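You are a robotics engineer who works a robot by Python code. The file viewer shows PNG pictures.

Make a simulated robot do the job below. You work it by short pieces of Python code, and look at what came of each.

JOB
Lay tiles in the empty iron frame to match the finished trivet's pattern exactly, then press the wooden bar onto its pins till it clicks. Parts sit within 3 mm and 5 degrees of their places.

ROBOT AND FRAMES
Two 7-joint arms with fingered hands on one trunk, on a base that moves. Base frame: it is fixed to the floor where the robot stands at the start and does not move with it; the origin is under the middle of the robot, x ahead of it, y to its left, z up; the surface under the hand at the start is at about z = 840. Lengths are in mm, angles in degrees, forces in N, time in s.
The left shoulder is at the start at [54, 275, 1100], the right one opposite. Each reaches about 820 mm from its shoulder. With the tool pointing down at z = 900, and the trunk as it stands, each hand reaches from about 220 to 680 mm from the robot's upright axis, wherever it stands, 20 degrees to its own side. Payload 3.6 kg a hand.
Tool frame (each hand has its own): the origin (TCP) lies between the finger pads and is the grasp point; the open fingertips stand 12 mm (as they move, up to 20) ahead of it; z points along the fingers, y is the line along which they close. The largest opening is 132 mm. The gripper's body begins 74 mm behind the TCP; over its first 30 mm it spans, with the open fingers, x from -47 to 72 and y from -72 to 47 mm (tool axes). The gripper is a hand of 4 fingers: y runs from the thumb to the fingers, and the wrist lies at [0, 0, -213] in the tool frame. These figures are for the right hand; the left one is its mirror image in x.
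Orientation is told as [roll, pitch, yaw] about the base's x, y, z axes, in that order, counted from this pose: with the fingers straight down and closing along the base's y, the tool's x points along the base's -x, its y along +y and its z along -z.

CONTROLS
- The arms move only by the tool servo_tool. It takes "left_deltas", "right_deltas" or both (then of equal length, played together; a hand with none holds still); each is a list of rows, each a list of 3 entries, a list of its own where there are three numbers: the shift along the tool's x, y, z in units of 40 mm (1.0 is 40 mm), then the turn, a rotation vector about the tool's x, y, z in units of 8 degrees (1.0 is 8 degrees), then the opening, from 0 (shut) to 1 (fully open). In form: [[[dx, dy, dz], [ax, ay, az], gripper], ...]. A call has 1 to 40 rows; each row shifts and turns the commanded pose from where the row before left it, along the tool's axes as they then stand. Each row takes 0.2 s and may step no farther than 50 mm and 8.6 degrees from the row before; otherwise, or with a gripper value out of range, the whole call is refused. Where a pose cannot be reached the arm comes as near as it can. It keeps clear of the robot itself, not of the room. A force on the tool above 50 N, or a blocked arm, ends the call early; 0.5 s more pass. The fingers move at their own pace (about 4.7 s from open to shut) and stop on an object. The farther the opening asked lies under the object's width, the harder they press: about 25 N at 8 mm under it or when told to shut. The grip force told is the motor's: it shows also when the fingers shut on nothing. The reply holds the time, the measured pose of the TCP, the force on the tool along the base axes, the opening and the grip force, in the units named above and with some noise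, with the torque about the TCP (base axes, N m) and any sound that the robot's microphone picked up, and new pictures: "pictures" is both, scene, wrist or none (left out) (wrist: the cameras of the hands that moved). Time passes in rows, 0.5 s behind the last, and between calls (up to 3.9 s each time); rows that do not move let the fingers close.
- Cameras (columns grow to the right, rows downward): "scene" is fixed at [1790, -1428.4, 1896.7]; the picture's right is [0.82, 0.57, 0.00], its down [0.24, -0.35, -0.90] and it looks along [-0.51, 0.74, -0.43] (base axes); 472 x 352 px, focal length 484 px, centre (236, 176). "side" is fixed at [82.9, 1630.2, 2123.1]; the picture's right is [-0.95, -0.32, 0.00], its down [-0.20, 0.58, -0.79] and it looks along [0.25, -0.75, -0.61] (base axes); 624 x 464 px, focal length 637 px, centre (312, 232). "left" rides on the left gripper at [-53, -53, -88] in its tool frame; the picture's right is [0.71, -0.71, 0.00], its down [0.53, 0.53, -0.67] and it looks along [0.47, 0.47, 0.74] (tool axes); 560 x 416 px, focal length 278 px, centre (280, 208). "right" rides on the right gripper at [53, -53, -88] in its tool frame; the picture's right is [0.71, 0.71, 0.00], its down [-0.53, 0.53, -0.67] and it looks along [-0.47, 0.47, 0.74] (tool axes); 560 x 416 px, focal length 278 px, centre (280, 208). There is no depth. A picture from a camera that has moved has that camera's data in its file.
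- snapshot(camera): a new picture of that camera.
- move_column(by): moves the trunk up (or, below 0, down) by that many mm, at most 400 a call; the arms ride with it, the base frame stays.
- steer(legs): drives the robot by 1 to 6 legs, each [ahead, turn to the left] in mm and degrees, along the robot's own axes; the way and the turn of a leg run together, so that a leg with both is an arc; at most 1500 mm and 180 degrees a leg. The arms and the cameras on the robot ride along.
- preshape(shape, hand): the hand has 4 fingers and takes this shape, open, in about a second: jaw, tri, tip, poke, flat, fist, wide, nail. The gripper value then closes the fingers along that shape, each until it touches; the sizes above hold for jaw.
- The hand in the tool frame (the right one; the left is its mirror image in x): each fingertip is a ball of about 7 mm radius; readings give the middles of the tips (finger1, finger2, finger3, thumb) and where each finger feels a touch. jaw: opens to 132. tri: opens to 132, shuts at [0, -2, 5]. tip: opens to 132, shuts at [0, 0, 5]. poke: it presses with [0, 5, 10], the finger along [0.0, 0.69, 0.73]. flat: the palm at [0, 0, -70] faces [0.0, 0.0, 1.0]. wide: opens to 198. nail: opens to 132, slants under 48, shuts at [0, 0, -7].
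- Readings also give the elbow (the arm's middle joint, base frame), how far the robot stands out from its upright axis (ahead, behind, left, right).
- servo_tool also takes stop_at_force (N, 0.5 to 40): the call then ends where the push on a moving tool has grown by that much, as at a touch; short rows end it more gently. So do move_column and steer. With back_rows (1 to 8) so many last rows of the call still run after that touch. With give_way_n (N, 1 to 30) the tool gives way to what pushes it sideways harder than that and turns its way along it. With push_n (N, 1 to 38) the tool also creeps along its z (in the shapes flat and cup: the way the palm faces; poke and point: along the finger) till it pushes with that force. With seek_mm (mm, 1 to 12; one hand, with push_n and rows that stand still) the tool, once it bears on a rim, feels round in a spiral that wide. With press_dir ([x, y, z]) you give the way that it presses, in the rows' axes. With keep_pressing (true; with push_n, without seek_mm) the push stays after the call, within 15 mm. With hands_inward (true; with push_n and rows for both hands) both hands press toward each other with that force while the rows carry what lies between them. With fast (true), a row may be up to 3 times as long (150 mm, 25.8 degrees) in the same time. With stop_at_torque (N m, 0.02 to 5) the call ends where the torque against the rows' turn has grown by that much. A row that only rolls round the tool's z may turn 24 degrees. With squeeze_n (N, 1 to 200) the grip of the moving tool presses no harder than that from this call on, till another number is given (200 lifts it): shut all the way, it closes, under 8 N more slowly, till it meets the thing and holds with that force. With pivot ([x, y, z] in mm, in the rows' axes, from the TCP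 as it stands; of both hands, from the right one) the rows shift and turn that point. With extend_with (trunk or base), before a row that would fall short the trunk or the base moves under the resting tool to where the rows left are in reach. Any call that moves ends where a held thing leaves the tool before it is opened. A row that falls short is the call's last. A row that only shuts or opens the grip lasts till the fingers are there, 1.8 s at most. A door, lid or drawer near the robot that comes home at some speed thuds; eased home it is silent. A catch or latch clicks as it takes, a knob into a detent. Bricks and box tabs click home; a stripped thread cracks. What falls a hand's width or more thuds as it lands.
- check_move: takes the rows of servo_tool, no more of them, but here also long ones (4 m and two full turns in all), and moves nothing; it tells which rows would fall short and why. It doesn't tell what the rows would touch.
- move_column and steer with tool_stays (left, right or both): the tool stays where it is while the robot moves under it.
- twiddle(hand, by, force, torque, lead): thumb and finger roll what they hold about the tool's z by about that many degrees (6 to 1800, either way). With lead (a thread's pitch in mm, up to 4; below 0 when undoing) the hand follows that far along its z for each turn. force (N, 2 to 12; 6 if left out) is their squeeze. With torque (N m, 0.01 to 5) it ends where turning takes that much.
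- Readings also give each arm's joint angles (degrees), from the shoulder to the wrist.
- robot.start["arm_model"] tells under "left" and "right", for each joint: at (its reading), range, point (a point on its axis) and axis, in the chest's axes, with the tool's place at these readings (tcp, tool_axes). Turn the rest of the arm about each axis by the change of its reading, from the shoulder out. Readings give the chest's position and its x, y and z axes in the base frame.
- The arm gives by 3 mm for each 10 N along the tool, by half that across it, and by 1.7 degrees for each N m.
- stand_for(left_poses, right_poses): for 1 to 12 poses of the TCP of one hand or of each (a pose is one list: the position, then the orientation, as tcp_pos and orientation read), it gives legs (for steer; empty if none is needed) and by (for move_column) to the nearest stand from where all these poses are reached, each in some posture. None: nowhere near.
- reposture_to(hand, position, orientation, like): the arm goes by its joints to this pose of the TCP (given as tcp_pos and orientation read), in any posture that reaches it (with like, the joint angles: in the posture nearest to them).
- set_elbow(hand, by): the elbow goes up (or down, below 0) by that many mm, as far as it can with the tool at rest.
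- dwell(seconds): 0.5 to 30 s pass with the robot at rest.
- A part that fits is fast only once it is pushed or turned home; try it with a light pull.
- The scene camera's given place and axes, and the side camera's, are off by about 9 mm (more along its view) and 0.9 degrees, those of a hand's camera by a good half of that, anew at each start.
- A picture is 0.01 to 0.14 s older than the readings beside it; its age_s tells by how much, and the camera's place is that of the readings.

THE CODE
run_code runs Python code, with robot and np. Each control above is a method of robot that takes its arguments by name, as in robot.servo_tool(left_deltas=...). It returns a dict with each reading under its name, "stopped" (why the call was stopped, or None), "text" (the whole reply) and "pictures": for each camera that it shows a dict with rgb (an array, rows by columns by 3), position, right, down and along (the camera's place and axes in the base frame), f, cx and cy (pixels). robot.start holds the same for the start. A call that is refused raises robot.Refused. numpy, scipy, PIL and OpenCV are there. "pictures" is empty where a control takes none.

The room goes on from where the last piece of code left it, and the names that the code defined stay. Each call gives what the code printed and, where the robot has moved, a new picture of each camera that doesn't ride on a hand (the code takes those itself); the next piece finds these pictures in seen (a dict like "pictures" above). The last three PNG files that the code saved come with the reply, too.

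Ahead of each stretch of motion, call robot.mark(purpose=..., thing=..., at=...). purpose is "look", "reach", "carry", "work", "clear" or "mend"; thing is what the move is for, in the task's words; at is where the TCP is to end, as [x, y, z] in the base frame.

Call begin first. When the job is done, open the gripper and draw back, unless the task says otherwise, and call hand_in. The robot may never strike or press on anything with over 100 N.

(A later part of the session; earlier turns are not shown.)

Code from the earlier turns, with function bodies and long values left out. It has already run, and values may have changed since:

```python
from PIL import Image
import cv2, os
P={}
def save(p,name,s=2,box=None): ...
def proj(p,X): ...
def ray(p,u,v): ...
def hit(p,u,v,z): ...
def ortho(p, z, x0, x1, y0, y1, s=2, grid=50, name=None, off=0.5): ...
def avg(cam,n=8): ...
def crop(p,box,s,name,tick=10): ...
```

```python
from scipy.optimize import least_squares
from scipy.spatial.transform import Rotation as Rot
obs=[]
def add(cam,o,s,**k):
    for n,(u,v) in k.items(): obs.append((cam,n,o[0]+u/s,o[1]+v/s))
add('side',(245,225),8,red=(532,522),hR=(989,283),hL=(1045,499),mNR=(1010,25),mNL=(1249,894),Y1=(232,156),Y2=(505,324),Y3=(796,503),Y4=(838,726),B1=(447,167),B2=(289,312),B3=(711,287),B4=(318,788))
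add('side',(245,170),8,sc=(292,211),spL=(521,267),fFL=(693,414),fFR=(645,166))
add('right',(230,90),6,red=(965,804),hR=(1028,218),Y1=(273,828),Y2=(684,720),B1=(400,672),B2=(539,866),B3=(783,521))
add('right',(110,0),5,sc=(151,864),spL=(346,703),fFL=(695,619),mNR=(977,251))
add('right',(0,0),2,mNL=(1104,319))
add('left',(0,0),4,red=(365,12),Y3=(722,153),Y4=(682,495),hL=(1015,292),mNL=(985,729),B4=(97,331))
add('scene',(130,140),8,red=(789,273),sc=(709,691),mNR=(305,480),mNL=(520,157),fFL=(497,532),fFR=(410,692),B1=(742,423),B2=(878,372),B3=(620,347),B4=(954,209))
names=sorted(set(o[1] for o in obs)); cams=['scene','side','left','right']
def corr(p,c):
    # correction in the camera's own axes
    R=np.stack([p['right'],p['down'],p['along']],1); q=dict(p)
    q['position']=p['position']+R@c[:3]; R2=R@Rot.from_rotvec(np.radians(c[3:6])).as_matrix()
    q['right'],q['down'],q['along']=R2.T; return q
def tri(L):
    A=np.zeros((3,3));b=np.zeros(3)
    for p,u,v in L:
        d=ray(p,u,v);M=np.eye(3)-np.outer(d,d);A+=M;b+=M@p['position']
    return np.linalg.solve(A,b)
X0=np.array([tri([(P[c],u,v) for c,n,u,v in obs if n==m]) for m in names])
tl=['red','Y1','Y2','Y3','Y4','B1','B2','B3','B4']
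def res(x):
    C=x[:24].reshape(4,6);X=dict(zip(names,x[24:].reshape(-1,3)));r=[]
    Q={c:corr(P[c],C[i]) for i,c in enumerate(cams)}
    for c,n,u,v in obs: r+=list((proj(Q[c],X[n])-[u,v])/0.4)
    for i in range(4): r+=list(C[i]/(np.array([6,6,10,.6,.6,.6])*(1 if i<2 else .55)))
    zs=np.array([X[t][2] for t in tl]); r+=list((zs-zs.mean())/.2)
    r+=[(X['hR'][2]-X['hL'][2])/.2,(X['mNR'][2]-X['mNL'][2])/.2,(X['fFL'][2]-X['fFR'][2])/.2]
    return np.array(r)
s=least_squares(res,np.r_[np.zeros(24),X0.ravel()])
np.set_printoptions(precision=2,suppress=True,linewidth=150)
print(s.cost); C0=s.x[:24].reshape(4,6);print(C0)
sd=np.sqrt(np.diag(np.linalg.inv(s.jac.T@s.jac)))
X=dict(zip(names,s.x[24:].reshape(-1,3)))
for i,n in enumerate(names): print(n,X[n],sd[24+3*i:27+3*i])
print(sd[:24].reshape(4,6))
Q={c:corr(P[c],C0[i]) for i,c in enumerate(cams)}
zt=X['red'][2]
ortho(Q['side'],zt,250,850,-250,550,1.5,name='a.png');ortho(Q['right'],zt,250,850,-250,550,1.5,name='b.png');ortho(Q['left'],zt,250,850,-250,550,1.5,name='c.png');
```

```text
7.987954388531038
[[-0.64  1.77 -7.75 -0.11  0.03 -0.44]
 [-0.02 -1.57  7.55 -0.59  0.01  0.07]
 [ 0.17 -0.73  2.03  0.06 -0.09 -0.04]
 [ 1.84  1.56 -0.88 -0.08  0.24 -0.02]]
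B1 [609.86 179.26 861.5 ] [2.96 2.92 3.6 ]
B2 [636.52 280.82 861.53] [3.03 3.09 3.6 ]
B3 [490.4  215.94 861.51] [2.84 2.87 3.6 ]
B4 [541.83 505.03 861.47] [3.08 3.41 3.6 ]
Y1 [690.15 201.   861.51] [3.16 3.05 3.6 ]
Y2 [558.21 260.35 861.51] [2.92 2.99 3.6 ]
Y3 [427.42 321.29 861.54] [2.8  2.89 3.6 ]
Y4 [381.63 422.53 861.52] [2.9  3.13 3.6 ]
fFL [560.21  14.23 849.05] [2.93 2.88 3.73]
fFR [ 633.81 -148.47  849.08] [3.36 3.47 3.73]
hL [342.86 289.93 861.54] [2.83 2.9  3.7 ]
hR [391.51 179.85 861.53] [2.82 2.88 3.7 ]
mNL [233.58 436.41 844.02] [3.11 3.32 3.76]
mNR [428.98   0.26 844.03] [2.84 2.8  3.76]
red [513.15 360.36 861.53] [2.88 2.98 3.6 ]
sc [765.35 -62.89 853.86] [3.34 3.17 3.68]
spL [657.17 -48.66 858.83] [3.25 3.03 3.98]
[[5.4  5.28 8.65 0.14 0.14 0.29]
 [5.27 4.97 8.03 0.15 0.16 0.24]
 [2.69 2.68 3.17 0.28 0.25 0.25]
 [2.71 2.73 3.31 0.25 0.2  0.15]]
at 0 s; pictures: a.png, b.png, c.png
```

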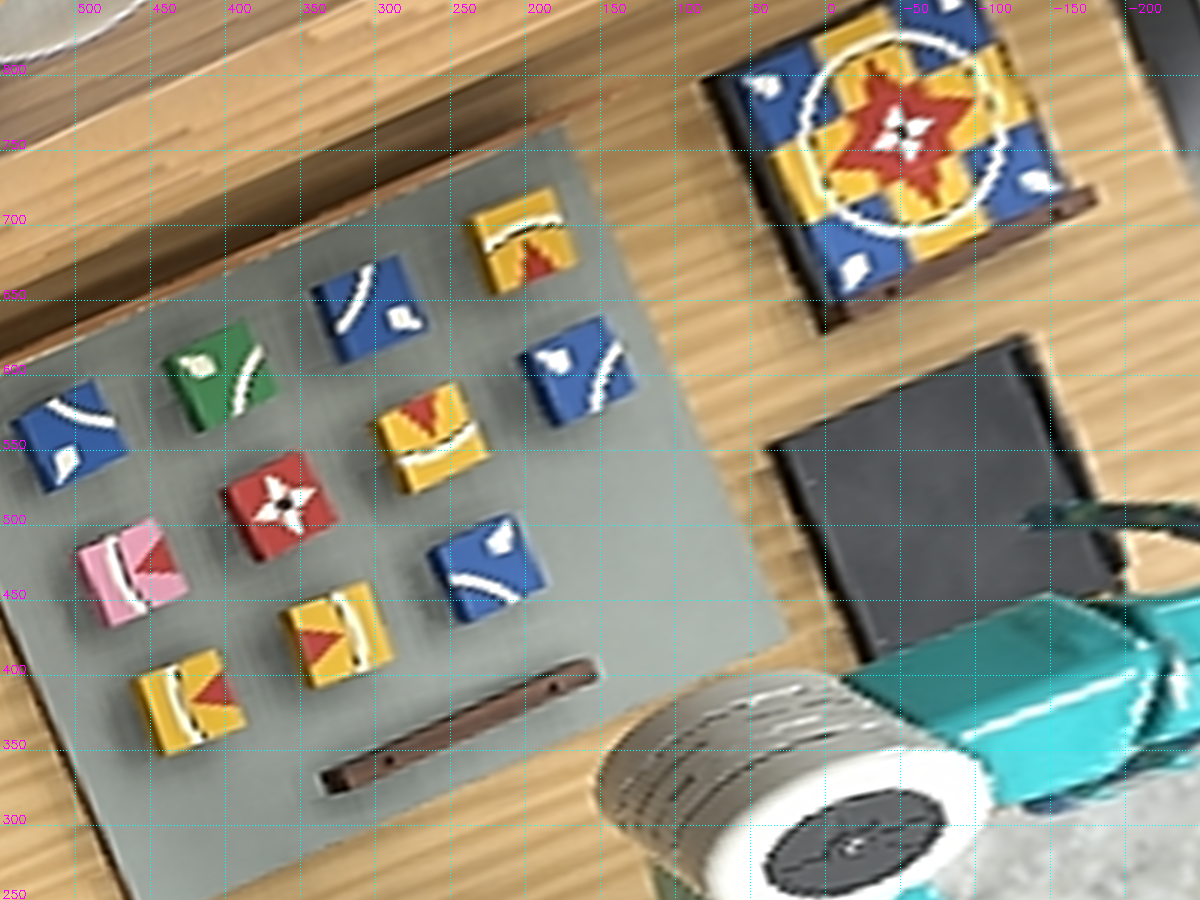

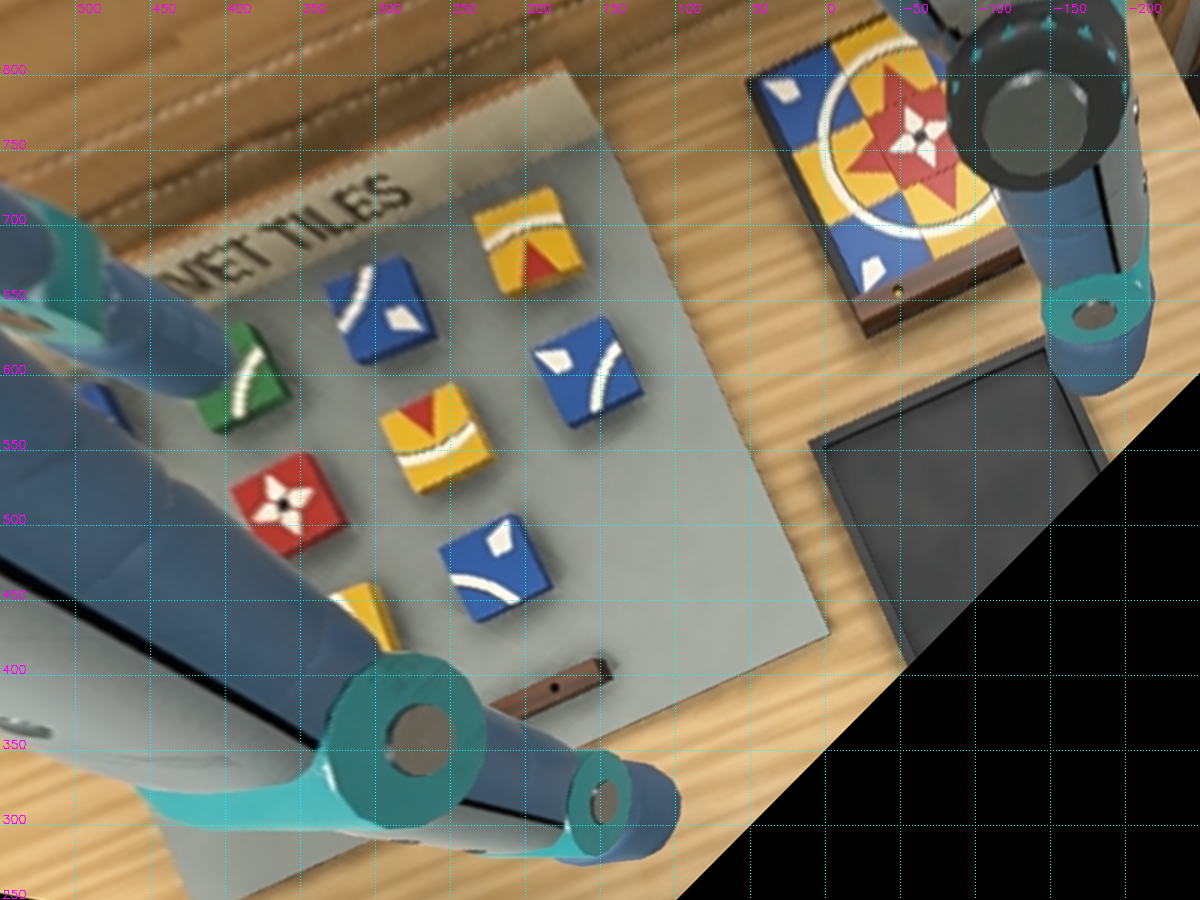

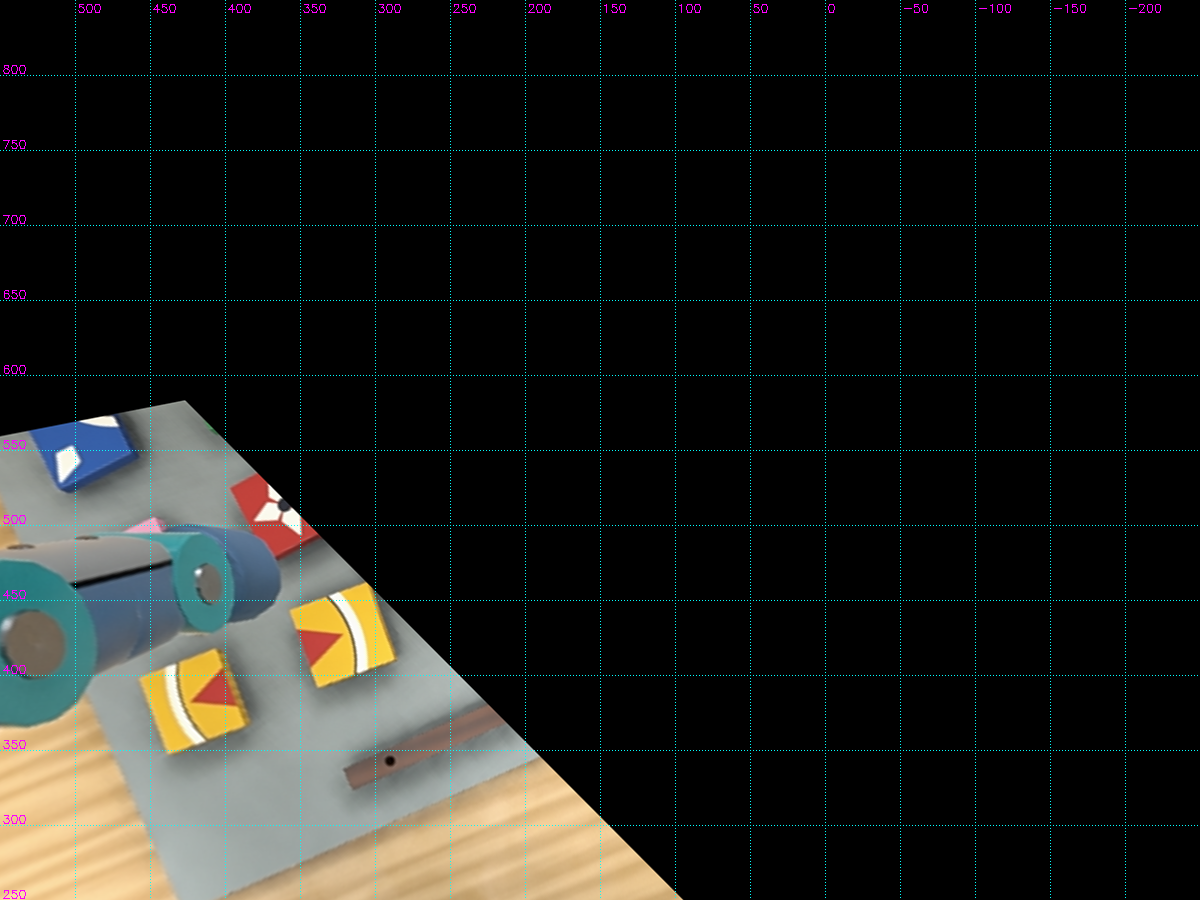

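```python
TH=np.radians(24.2); U=np.array([np.cos(TH),np.sin(TH),0]); V=np.array([-np.sin(TH),np.cos(TH),0]); Z=np.array([0,0,1.])
RT=np.stack([U,V,Z],1)
def T(X): return np.asarray(X,float)@RT
def B(t): return np.asarray(t,float)@RT.T
for n in names: print(n,T(X[n]))
print('table corner', T(hit(Q['left'],587/2,528/2,840)), T(hit(Q['left'],940/2,0,840)), T(hit(Q['scene'],99,243,840)), T(hit(Q['side'],483,392,840)))
print('sign base R', T(hit(Q['right'],230+20/6,90+857/6,844)), 'sign top R', T(tri([(Q['right'],230+5/6,90+945/6),(Q['side'],245+68/8,170+435/8)])))
print('divider top L', T(tri([(Q['scene'],276,125),(Q['side'],234,338)])))
crop(P['scene'],(40,60,320,352),4,'a.png'); crop(P['side'],(190,40,590,464),3,'b.png')
tiles={'Y1':(713,-100),'B2':(713,9),'B4':(713,227),'B1':(617,-100),'Y2':(617,9),'red':(617,118),'B3':(520,9),'Y3':(520,118),'Y4':(520,227)}
poses=[list(B([*tiles[k],868]))+[0,0,-65.8] for k in ['Y1','B4','Y4']]+[list(B([431,64,868]))+[0,0,-65.8]]+[list(B([485,-355,862]))+[0,0,-65.8],list(B([340,-360,862]))+[0,0,-65.8],list(B([375,-340,862]))+[0,0,24.2],list(B([375,-265,862]))+[0,0,-155.8]]
r=robot.stand_for(left_poses=poses); print(r)
```

```text
B1 [629.74 -86.49 861.5 ]
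B2 [695.7   -4.78 861.53]
B3 [535.82  -4.06 861.51]
B4 [701.23 238.54 861.47]
Y1 [711.9  -99.57 861.51]
Y2 [615.88   8.65 861.51]
Y3 [521.57 117.85 861.54]
Y4 [521.3  228.95 861.52]
fFL [ 516.81 -216.66  849.05]
fFR [ 517.25 -395.23  849.08]
hL [431.58 123.91 861.54]
hR [430.82   3.56 861.53]
mNL [391.95 302.3  844.02]
mNR [ 391.39 -175.61  844.03]
red [615.77 118.34 861.53]
sc [ 672.31 -371.1   853.86]
spL [ 579.48 -313.77  858.83]
table corner [224.91 491.1  840.  ] [225.66 -29.91 840.  ] [ 231.75 -561.88  840.  ] [228.41 498.54 840.  ]
sign base R [ 775.91 -175.08  844.  ] sign top R [ 773.08 -175.56  888.09]
divider top L [ 819.33  433.76 1028.43]
{'stopped': None, 'text': 'legs: [[0.0, -26.6], [167.7, 0.0], [0.0, 11.6]]\nby: 200.0', 'legs': [[0.0, -26.6], [167.7, 0.0], [0.0, 11.6]], 'by': 200.0, 'pictures': {}}
at 0 s; pictures: scene, side, a.png, b.png
```

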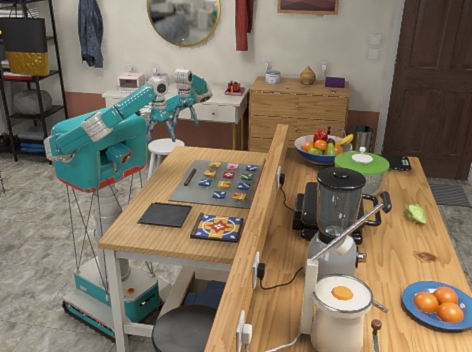

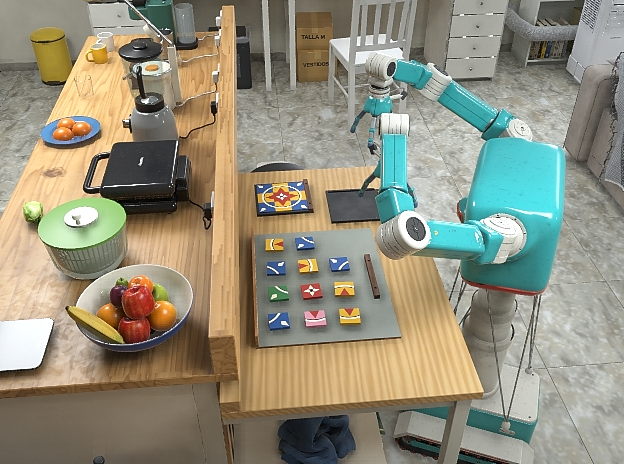

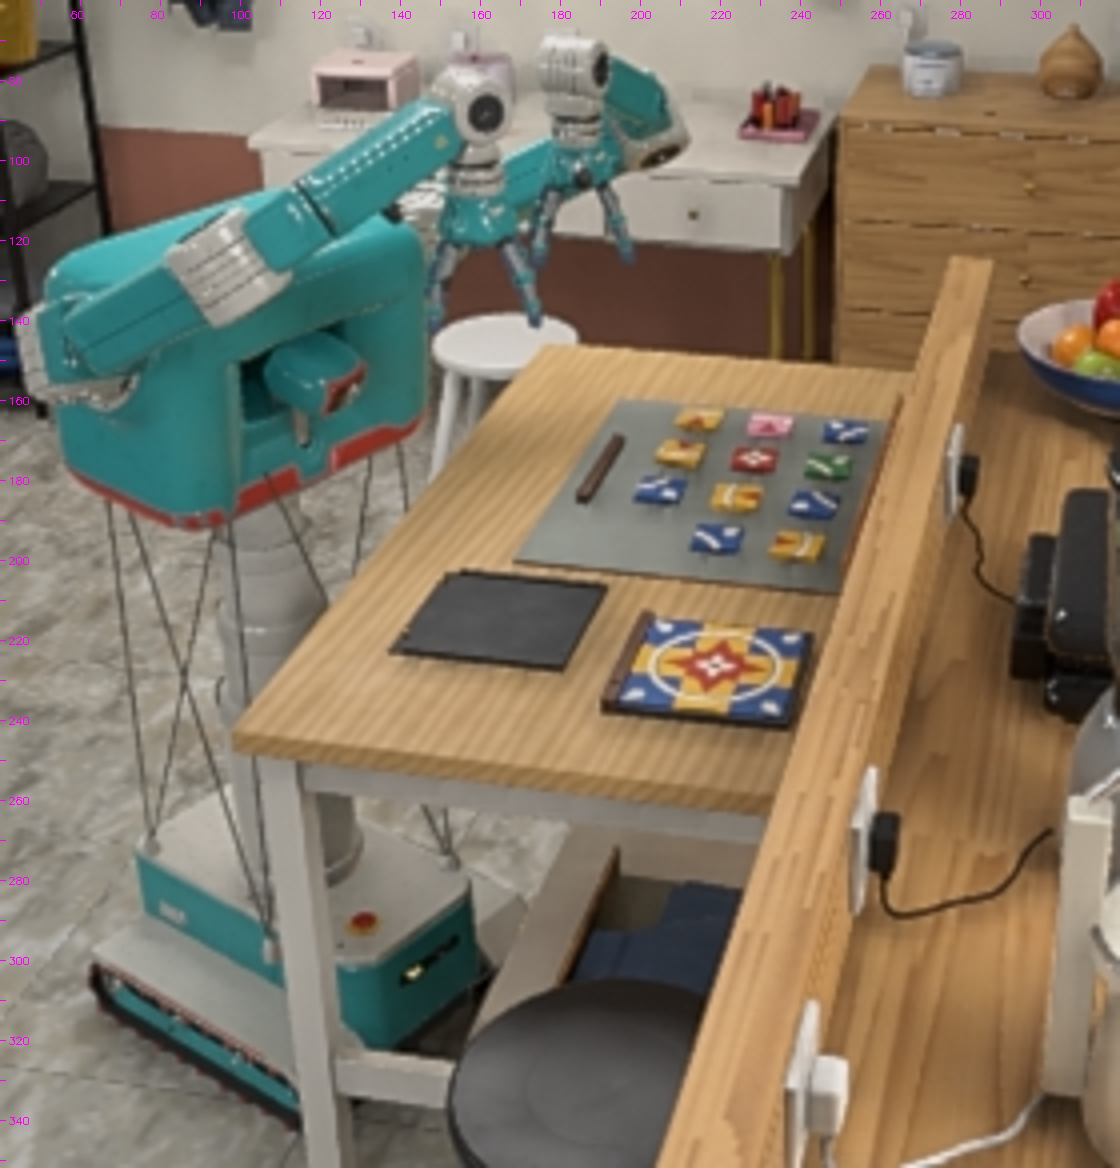

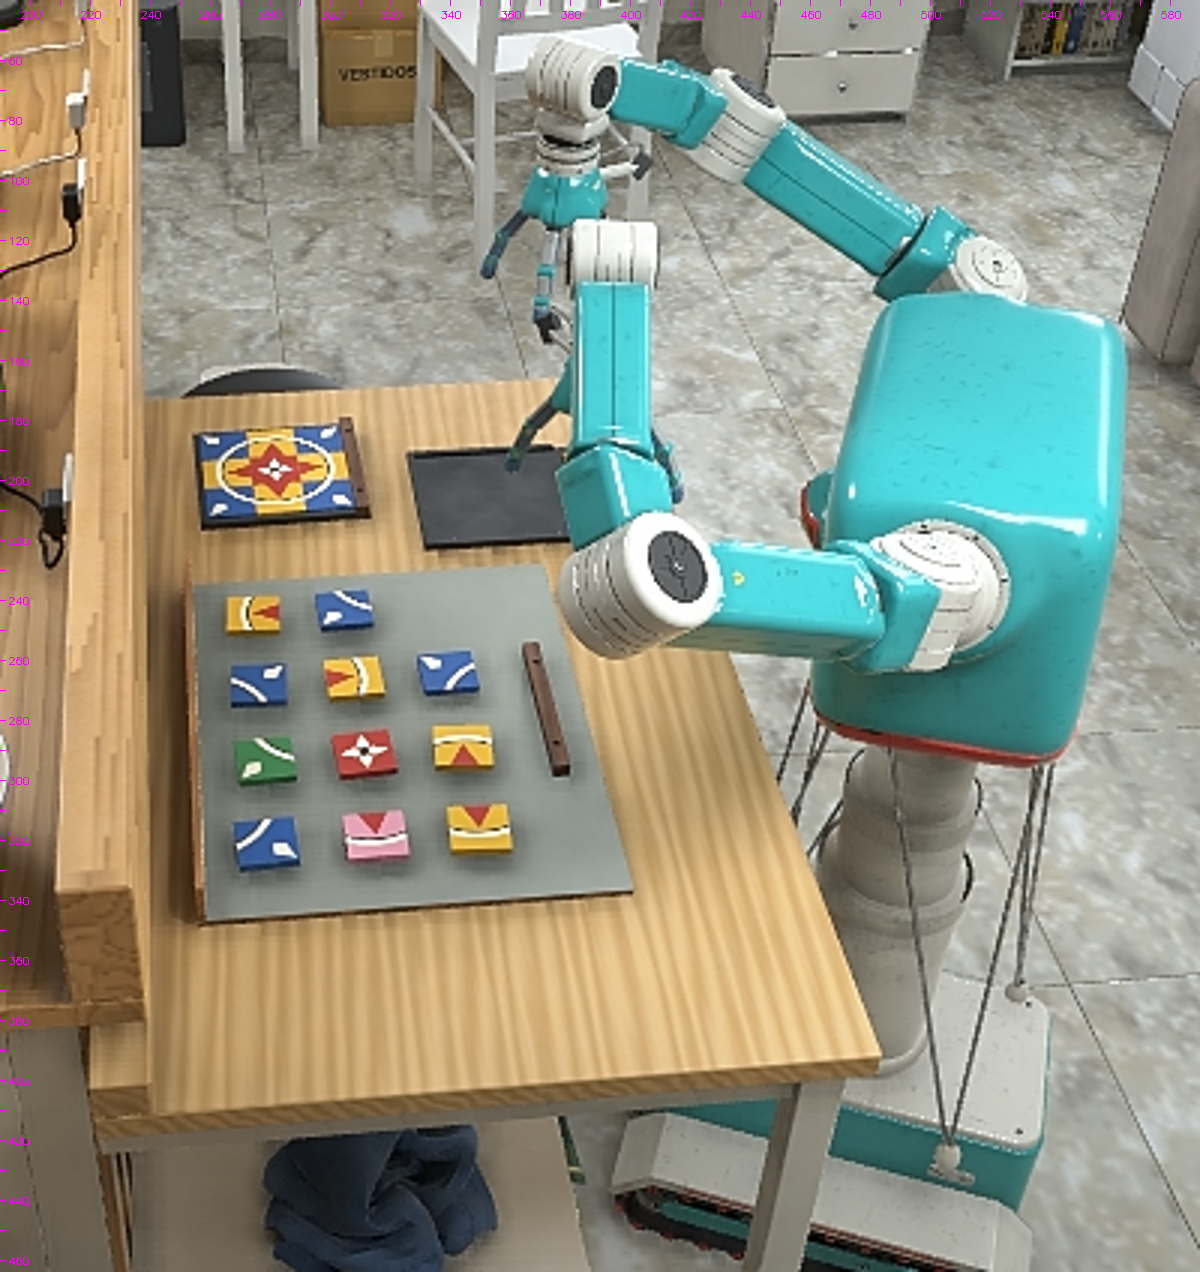

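```python
AM=robot.start['arm_model']
def fk(hand,q):
    m=AM[hand]; R=np.eye(3); t=np.zeros(3); pts=[]
    for i in range(7):
        p=np.array(m['point'][i]);a=np.array(m['axis'][i]);a/=np.linalg.norm(a)
        pts.append(R@p+t)
        Ri=Rot.from_rotvec(a*np.radians(q[i]-m['at'][i])).as_matrix()
        t=R@(p-Ri@p)+t; R=R@Ri
    return R@np.array(m['tcp'])+t, R@np.array(m['tool_axes']).T, np.array(pts)
R0=np.diag([-1.,1,-1])
def rpy2R(o): return Rot.from_euler('xyz',o,degrees=True).as_matrix()@R0
def R2rpy(R): return Rot.from_matrix(R@R0).as_euler('xyz',degrees=True)
for p in poses:
    print(np.round(T(p[:3])),p[5],robot.stand_for(left_poses=[p])['text'].replace('\n',' '))
# robot body points
print('chest bottom FL',tri([(Q['scene'],40+420/4,60+425/4),(Q['side'],190+820/3,40+725/3)]))
for z in [850,870,890]: print(z,'FL',hit(Q['side'],190+820/3,40+725/3,z),'BL',hit(Q['side'],190+1060/3,40+762/3,z),'FR',hit(Q['scene'],40+200/4,60+528/4,z))
print('cable foot FL',hit(Q['scene'],40+450/4,60+860/4,300),'FR',hit(Q['scene'],40+272/4,60+945/4,300),'BL',hit(Q['side'],190+948/3,40+1157/3,300),'BR',tri([(Q['scene'],40+152/4,60+842/4),(Q['side'],190+1017/3,40+992/3)]))
print('track FL',hit(Q['side'],190+612/3,40+1195/3,60),'track BR',hit(Q['scene'],40+90/4,60+975/4,60))
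for z in [150,200,250,300]: print(z,'shelf edge',T(hit(Q['side'],190+565/3,40+1150/3,z)),T(hit(Q['scene'],40+520/4,60+930/4,z)))
```

```text
[ 713. -100.  868.] -65.8 legs: [[0.0, -26.6], [167.7, 0.0], [0.0, 26.6]] by: 0.0
[713. 227. 868.] -65.8 legs: [[75.0, 0.0]] by: 0.0
[520. 227. 868.] -65.8 legs: [] by: 0.0
[431.  64. 868.] -65.8 legs: [] by: 0.0
[ 485. -355.  862.] -65.8 legs: [[0.0, -45.0], [212.1, 0.0], [0.0, 45.0]] by: 0.0
[ 340. -360.  862.] -65.8 legs: [[0.0, -63.4], [167.7, 0.0], [0.0, 63.4]] by: 0.0
[ 375. -340.  862.] 24.2 legs: [[0.0, -26.6], [167.7, 0.0], [0.0, 26.6]] by: 0.0
[ 375. -265.  862.] -155.8 legs: [[0.0, -15.0]] by: 0.0
chest bottom FL [105.84 184.55 862.32]
850 FL [106.77 171.47 850.  ] BL [-118.34  150.93  850.  ] FR [  83.32 -159.49  850.  ]
870 FL [106.43 194.35 870.  ] BL [-115.13  174.13  870.  ] FR [ 115.95 -183.83  870.  ]
890 FL [106.09 217.22 890.  ] BL [-111.93  197.32  890.  ] FR [ 148.58 -208.16  890.  ]
cable foot FL [226.91  58.13 300.  ] FR [ 165.71 -199.05  300.  ] BL [-119.37  210.08  300.  ] BR [-187.16 -105.1   249.14]
track FL [241.96 212.11  60.  ] track BR [-239.23 -206.5    60.  ]
150 shelf edge [370.81  86.39 150.  ] [303.25  15.06 150.  ]
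200 shelf edge [380.26 120.91 200.  ] [324.54 -43.84 200.  ]
250 shelf edge [389.71 155.42 250.  ] [ 345.84 -102.73  250.  ]
300 shelf edge [399.17 189.93 300.  ] [ 367.13 -161.63  300.  ]
at 0 s; pictures: scene, side
```

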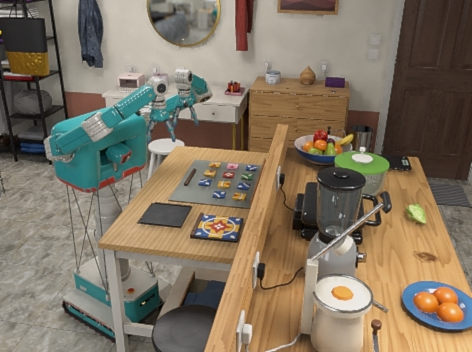

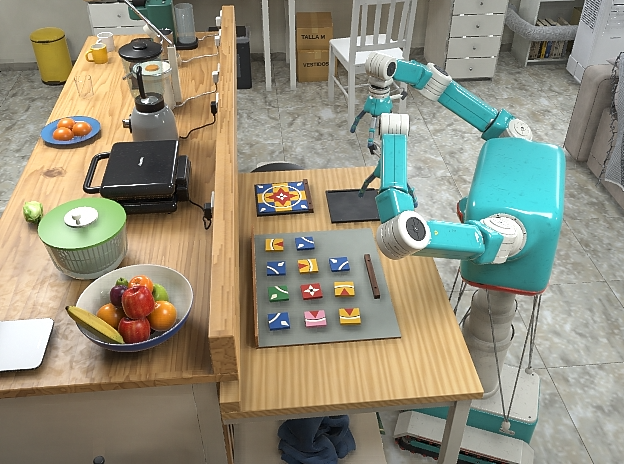

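```python
ch0=np.array(robot.start['chest position']); cR0=np.array(robot.start['chest axes']).T
def ik(hand,pos,R,ch,cR,q0):
    rg=np.array(AM[hand]['range']); mid=rg.mean(1); hw=(rg[:,1]-rg[:,0])/2
    def f(q):
        p,Rq,_=fk(hand,q)
        return np.r_[(cR@p+ch-pos), np.degrees(Rot.from_matrix(cR@Rq@R.T).as_rotvec())*5, 0.5*((q-mid)/hw)**3]
    s=least_squares(f,np.clip(q0,rg[:,0]+1,rg[:,1]-1),bounds=(rg[:,0],rg[:,1]))
    return s.x,np.linalg.norm(s.fun[:6]),cR@fk(hand,s.x)[2][3]+ch
for h,up,fw in [(-22,80,0),(-26,100,0),(-24,100,30)]:
    Rz=Rot.from_euler('z',h,degrees=True).as_matrix()
    ch=Rz@(ch0+[fw,0,0])+[0,0,up]; cR=Rz@cR0
    print(h,up,fw,'shoulder',T(cR@np.array(AM['left']['point'][1])+ch))
    for p in poses:
        q,e,el=ik('left',np.array(p[:3]),rpy2R(p[3:]),ch,cR,np.array([70,50,-60,90,-70,90,0.]))
        print('  ',np.round(T(p[:3])),p[5],np.round(q),round(e,1),np.round(T(el)))
```

```text
-22 80 0 shoulder [ 235.15  152.53 1179.51]
   [ 713. -100.  868.] -65.8 [  76.   61.  -84.   61.  -81.   73. -120.] 0.0 [ 549.  125. 1159.]
   [713. 227. 868.] -65.8 [  12.   99.  -34.   81.  -76.   66. -145.] 0.0 [ 479.  355. 1192.]
   [520. 227. 868.] -65.8 [  23.  126.  -70.  130.  -86.   35. -117.] 0.0 [ 419.  361. 1317.]
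   [431.  64. 868.] -65.8 [   8.   80.  -20.  144. -109.   89.  -75.] 0.0 [ 477.  349. 1094.]
   [ 485. -355.  862.] -65.8 [ 89.  21. -90.  46. -81.  75. -92.] 0.0 [ 447.  -77. 1145.]
   [ 340. -360.  862.] -65.8 [ 93.  16. -93.  67. -82.  71. -66.] 0.0 [ 424.  -97. 1163.]
   [ 375. -340.  862.] 24.2 [ 92.  22. -93.  71. -83.  71.  22.] 0.0 [ 450.  -76. 1166.]
   [ 375. -265.  862.] -155.8 [  90.   35.  -93.   94.  -89.   69. -147.] 0.0 [ 496.  -22. 1176.]
-26 100 0 shoulder [ 245.22  135.75 1199.51]
   [ 713. -100.  868.] -65.8 [  70.   68.  -82.   66.  -82.   71. -118.] 0.0 [ 560.  128. 1173.]
   [713. 227. 868.] -65.8 [ -12.  100.  -17.   82.  -73.   60. -147.] 0.0 [ 486.  343. 1217.]
   [520. 227. 868.] -65.8 [  14.  127.  -72.  130.  -89.   24. -114.] 0.0 [ 444.  324. 1343.]
   [431.  64. 868.] -65.8 [  -9.   58.   -0.  144. -120.  107.  -86.] 3.2 [ 426.  344. 1011.]
   [ 485. -355.  862.] -65.8 [ 85.  28. -90.  55. -83.  72. -87.] 0.0 [ 472.  -78. 1159.]
   [ 340. -360.  862.] -65.8 [ 90.  21. -93.  72. -86.  70. -62.] 0.0 [ 442. -107. 1173.]
   [ 375. -340.  862.] 24.2 [ 89.  27. -93.  76. -87.  69.  26.] 0.0 [ 468.  -85. 1175.]
   [ 375. -265.  862.] -155.8 [  87.   39.  -95.   98.  -92.   67. -144.] 0.0 [ 509.  -34. 1187.]
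-24 100 30 shoulder [ 260.33  121.86 1199.51]
   [ 713. -100.  868.] -65.8 [  70.   70.  -82.   74.  -84.   70. -114.] 0.0 [ 575.  135. 1178.]
   [713. 227. 868.] -65.8 [  -9.  105.  -27.   85.  -68.   54. -148.] 0.0 [ 495.  329. 1241.]
   [520. 227. 868.] -65.8 [  12.  128.  -72.  133.  -93.   22. -113.] 0.0 [ 451.  313. 1348.]
   [431.  64. 868.] -65.8 [ -11.   56.    0.  144. -120.  108.  -89.] 17.2 [ 425.  338. 1004.]
   [ 485. -355.  862.] -65.8 [ 86.  29. -91.  64. -84.  71. -81.] 0.0 [ 499.  -80. 1165.]
   [ 340. -360.  862.] -65.8 [ 91.  21. -94.  78. -87.  69. -57.] 0.0 [ 462. -118. 1177.]
   [ 375. -340.  862.] 24.2 [ 89.  27. -94.  82. -88.  69.  31.] 0.0 [ 487.  -94. 1178.]
   [ 375. -265.  862.] -155.8 [  89.   38.  -96.  103.  -94.   67. -139.] 0.0 [ 525.  -47. 1191.]
at 0 s; pictures: none, as the robot has not moved
```

```python
robot.mark(purpose="reach",thing="blue corner tile",at=[409,88,1226])
r=robot.move_column(by=80); print(r['stopped'])
r=robot.steer(legs=[[0,-23.5]]); print(r['text'])
r=robot.preshape(shape='tip',hand='left'); print(r['text'])
P1={c:avg(c,6) for c in ['left','right','side','scene']}
save(P1['left'],'l.png');save(P1['right'],'r.png')
```

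```text
None
t: 3.7
left_tcp_pos: [418.9, 101.5, 1225.5]
left_orientation: [-0.1, 0.2, -23.8]
left_contact_force: [0.2, -0.1, -1.0]
left_wrist_torque: [0.02, -0.02, 0.01]
left_finger_gap: 131.9
left_grasp_force: 0.1
left_shape: jaw
left_fingertips: [[-72.9, 0.8, 5.8], [0.0, 73.0, 5.7], [72.9, 0.2, 5.2], [0.0, -72.0, 5.6]]
left_joint angles: [101.7, 69.6, -49.8, 109.8, -55.6, 115.1, -15.6]
left_elbow: [428.7, 354.9, 1301.0]
right_tcp_pos: [399.5, -197.9, 1256.3]
right_orientation: [0.0, 0.1, -23.8]
right_contact_force: [-0.1, 0.0, -1.0]
right_wrist_torque: [0.01, -0.01, 0.0]
right_finger_gap: 131.8
right_grasp_force: 0.1
right_shape: jaw
right_fingertips: [[71.5, 0.7, 5.3], [0.4, 72.0, 4.8], [-72.1, 0.3, 5.5], [-0.2, -73.0, 5.4]]
right_joint angles: [117.4, 28.7, -61.2, 62.2, 109.8, -115.1, -23.3]
right_elbow: [188.3, -351.5, 1336.0]
trunk travel left (down, up): [-435.0, 241.0]
robot x, y, heading: [11.3, 18.4, -24.0]
stands out: [525.0, 261.0, 551.0, 347.0]
chest position: [14.4, 14.1, 1157.5]
chest axes: [[0.9137, -0.4056, -0.0262], [0.4057, 0.914, 0.0001], [0.0239, -0.0107, 0.9997]]
t: 4.6
left_tcp_pos: [419.0, 102.0, 1225.5]
left_orientation: [-0.1, 0.2, -23.7]
left_contact_force: [0.6, 0.3, -0.4]
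left_wrist_torque: [0.02, -0.03, 0.05]
left_finger_gap: 131.9
left_grasp_force: 0.0
left_shape: tip
left_fingertips: [[-92.9, 0.1, -6.3], [0.0, 73.0, 5.7], [92.6, 0.2, -7.6], [0.0, -72.0, 5.6]]
left_joint angles: [101.7, 69.6, -49.8, 109.8, -55.6, 115.1, -15.6]
left_elbow: [429.3, 356.8, 1302.8]
right_tcp_pos: [400.5, -197.8, 1255.6]
right_orientation: [0.0, 0.1, -23.7]
right_contact_force: [0.1, -0.2, -0.5]
right_wrist_torque: [0.0, -0.06, -0.01]
right_finger_gap: 131.8
right_grasp_force: 0.0
right_shape: jaw
right_fingertips: [[71.5, 0.7, 5.3], [0.4, 72.0, 4.8], [-72.1, 0.3, 5.5], [-0.2, -73.0, 5.4]]
right_joint angles: [117.4, 28.7, -61.2, 62.2, 109.7, -115.1, -23.3]
right_elbow: [188.3, -351.5, 1336.0]
trunk travel left (down, up): [-435.0, 241.0]
robot x, y, heading: [11.3, 18.3, -23.9]
stands out: [525.0, 259.0, 551.0, 347.0]
chest position: [14.6, 14.0, 1157.5]
chest axes: [[0.9143, -0.4041, -0.0264], [0.4043, 0.9146, 0.0], [0.0241, -0.0107, 0.9997]]
at 5 s; pictures: scene, side, l.png, r.png
```

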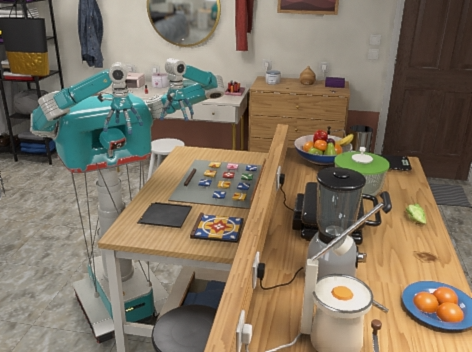

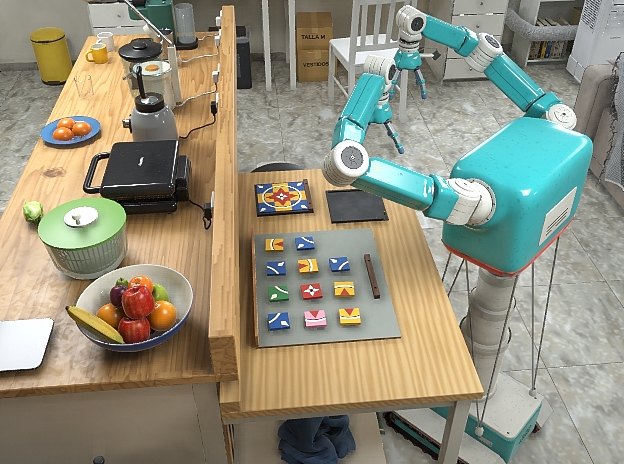

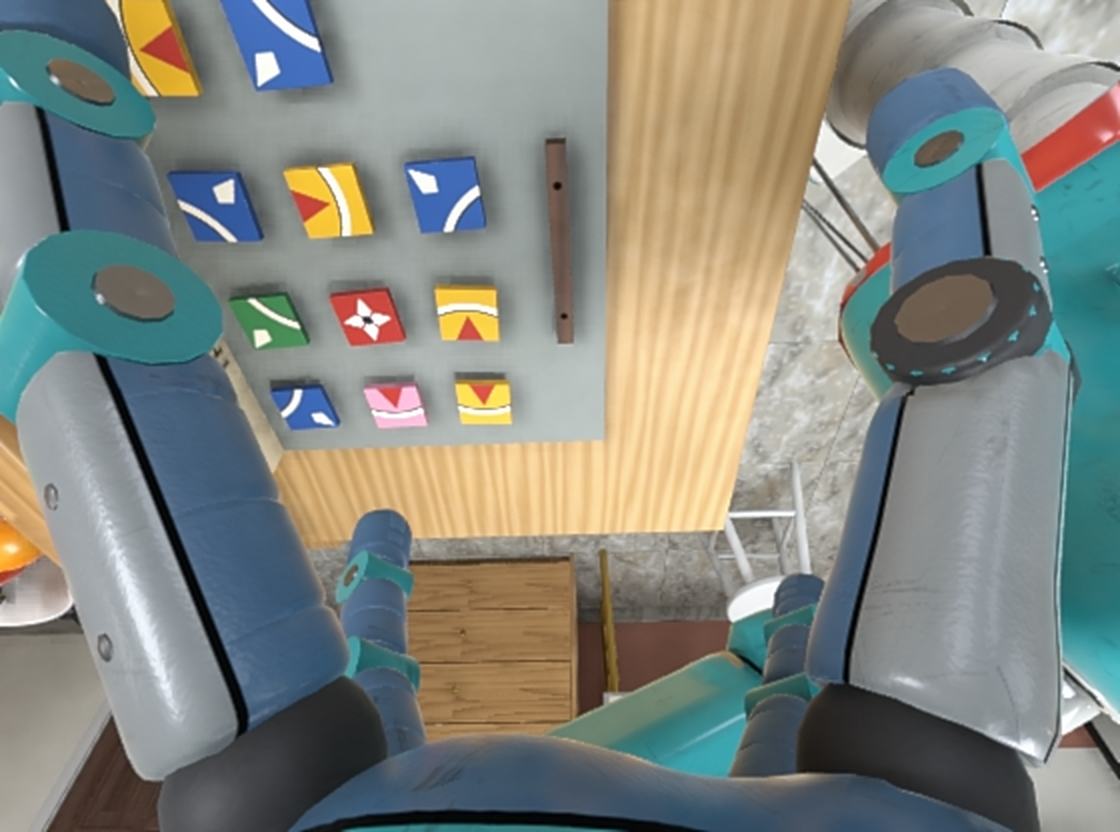

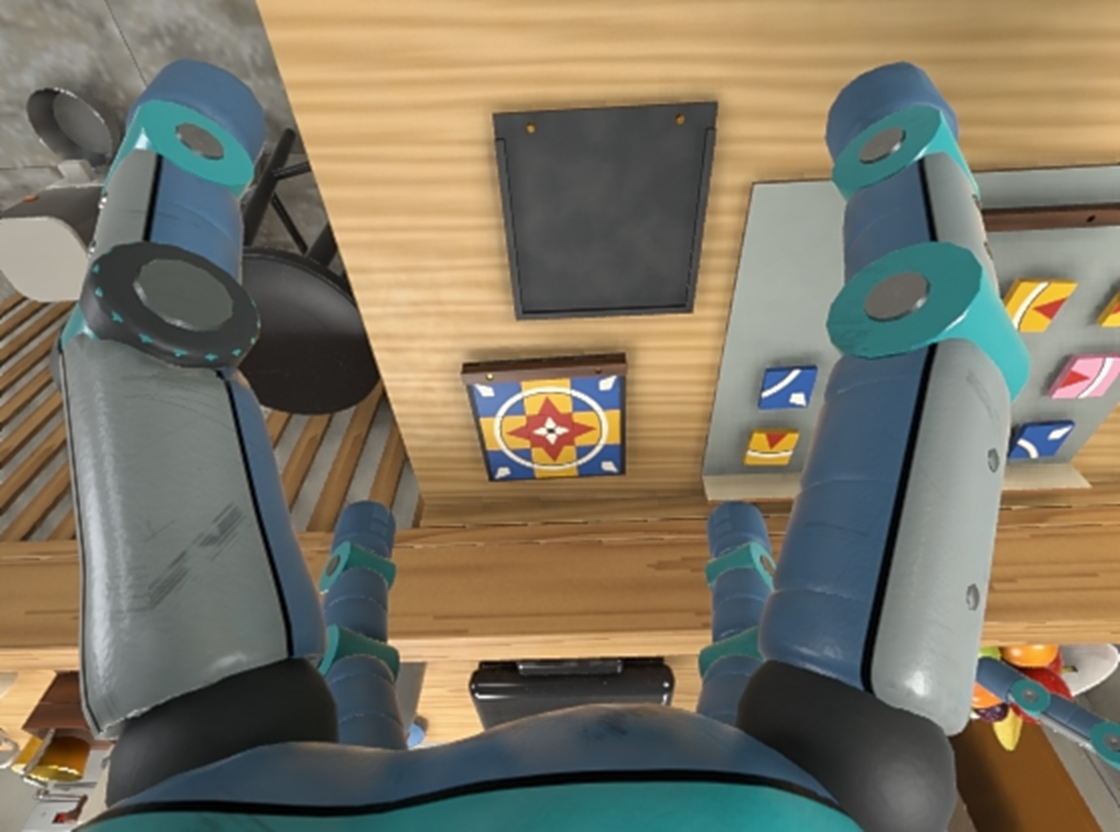

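```python
def toT(p):
    q=dict(p)
    for k in ['position','right','down','along']: q[k]=T(p[k])
    R=np.stack([q['right'],q['down'],q['along']],1); u_,s_,vt=np.linalg.svd(R); R=u_@vt
    q['right'],q['down'],q['along']=R.T
    return q
CC={c:C0[i].copy() for i,c in enumerate(cams)}
PT0={c:toT(P[c]) for c in cams}; PT1={c:toT(P1[c]) for c in cams}
ortho(corr(PT1['right'],CC['right']),849,310,540,-420,-190,4.5,grid=20,name='a.png')
ortho(corr(PT1['right'],CC['right']),853,550,780,-480,-260,4.5,grid=20,name='b.png')
ortho(corr(PT1['left'],CC['left']),861.5,400,760,-150,280,2.5,grid=50,name='c.png');
```

```text
at 5 s; pictures: a.png, b.png, c.png
```

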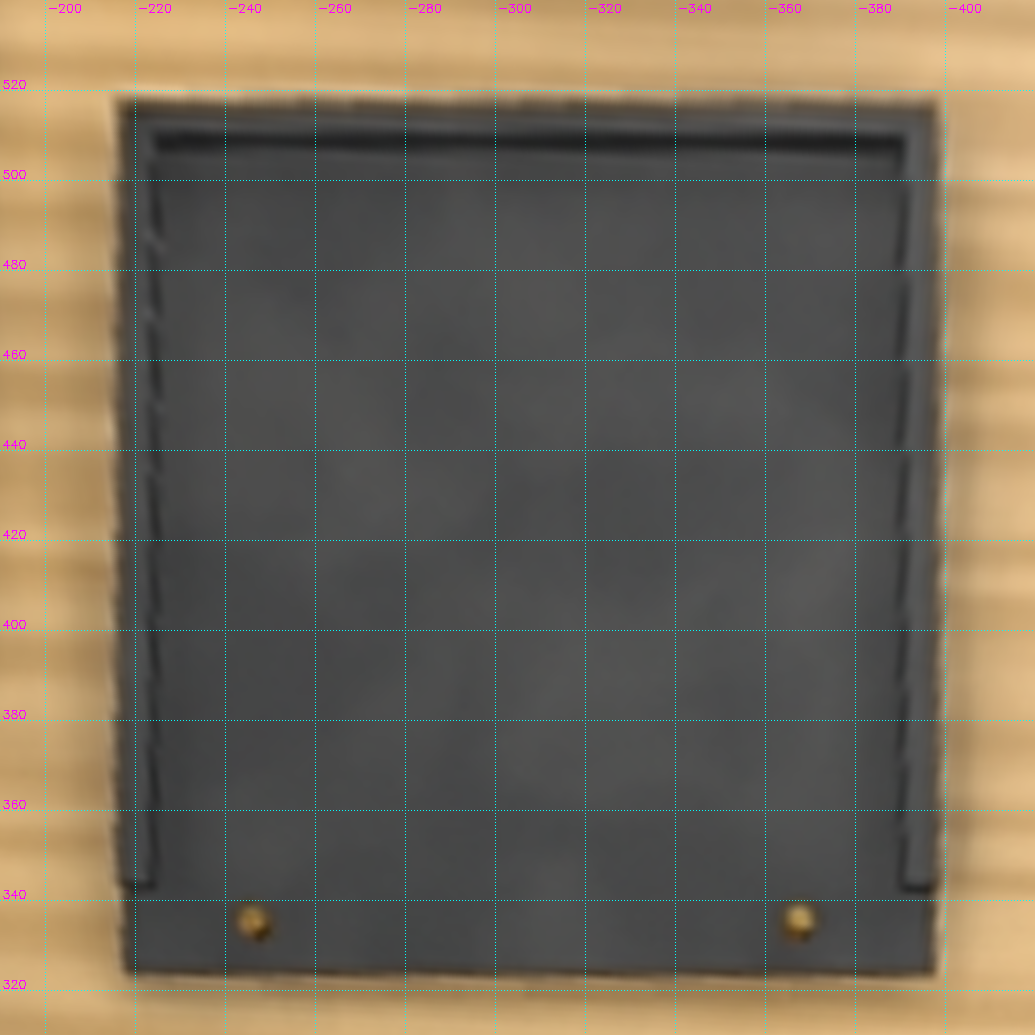

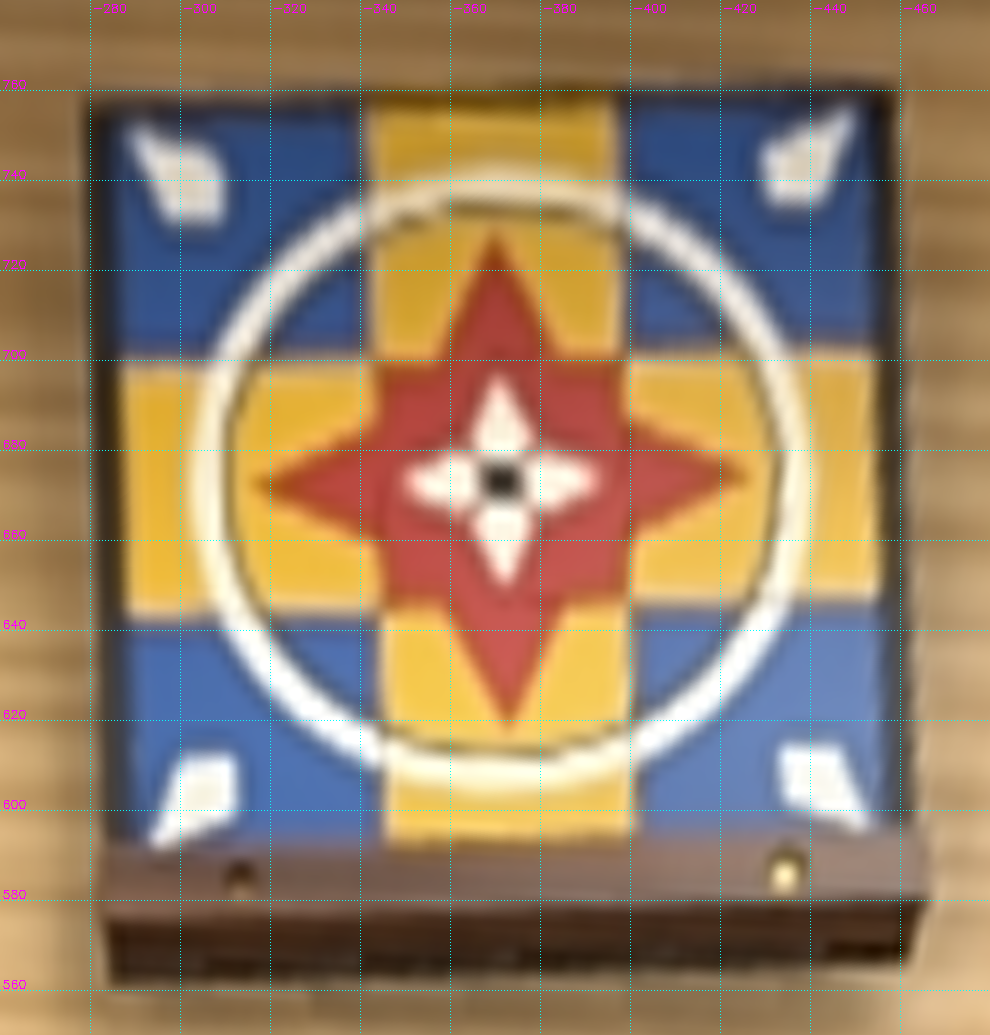

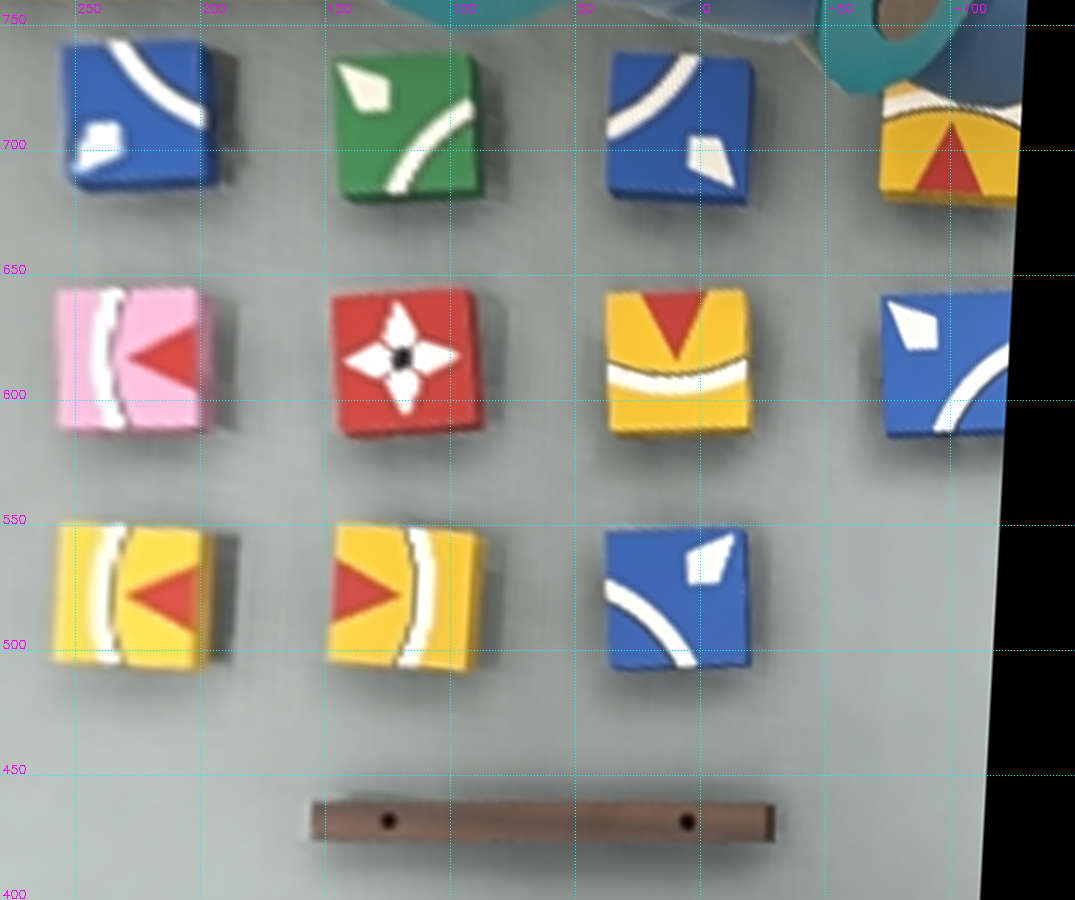

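```python
rs=[robot.snapshot(camera='left') for i in range(12)]
print(rs[0].keys()); print(rs[0]['text'])
A=np.array([np.r_[r['pictures']['left']['position'],r['pictures']['left']['along']*57.3] for r in rs]); print(A)
print(np.std([r['pictures']['left']['rgb'].astype(float) for r in rs],0).mean())
```

```text
dict_keys(['stopped', 'text', 'taken', 'pictures'])
taken
[[ 446.5    31.7  1313.    -13.87   35.71  -42.61]
 [ 446.5    31.7  1313.    -13.87   35.71  -42.61]
 [ 446.5    31.7  1313.    -13.87   35.71  -42.61]
 [ 446.5    31.7  1313.    -13.87   35.71  -42.61]
 [ 446.5    31.7  1313.    -13.87   35.71  -42.61]
 [ 446.5    31.7  1313.    -13.87   35.71  -42.61]
 [ 446.5    31.7  1313.    -13.87   35.71  -42.61]
 [ 446.5    31.7  1313.    -13.87   35.71  -42.61]
 [ 446.5    31.7  1313.    -13.87   35.71  -42.61]
 [ 446.5    31.7  1313.    -13.87   35.71  -42.61]
 [ 446.5    31.7  1313.    -13.87   35.71  -42.61]
 [ 446.5    31.7  1313.    -13.87   35.71  -42.61]]
6.70270247189484
at 5 s; pictures: none, as the robot has not moved
```

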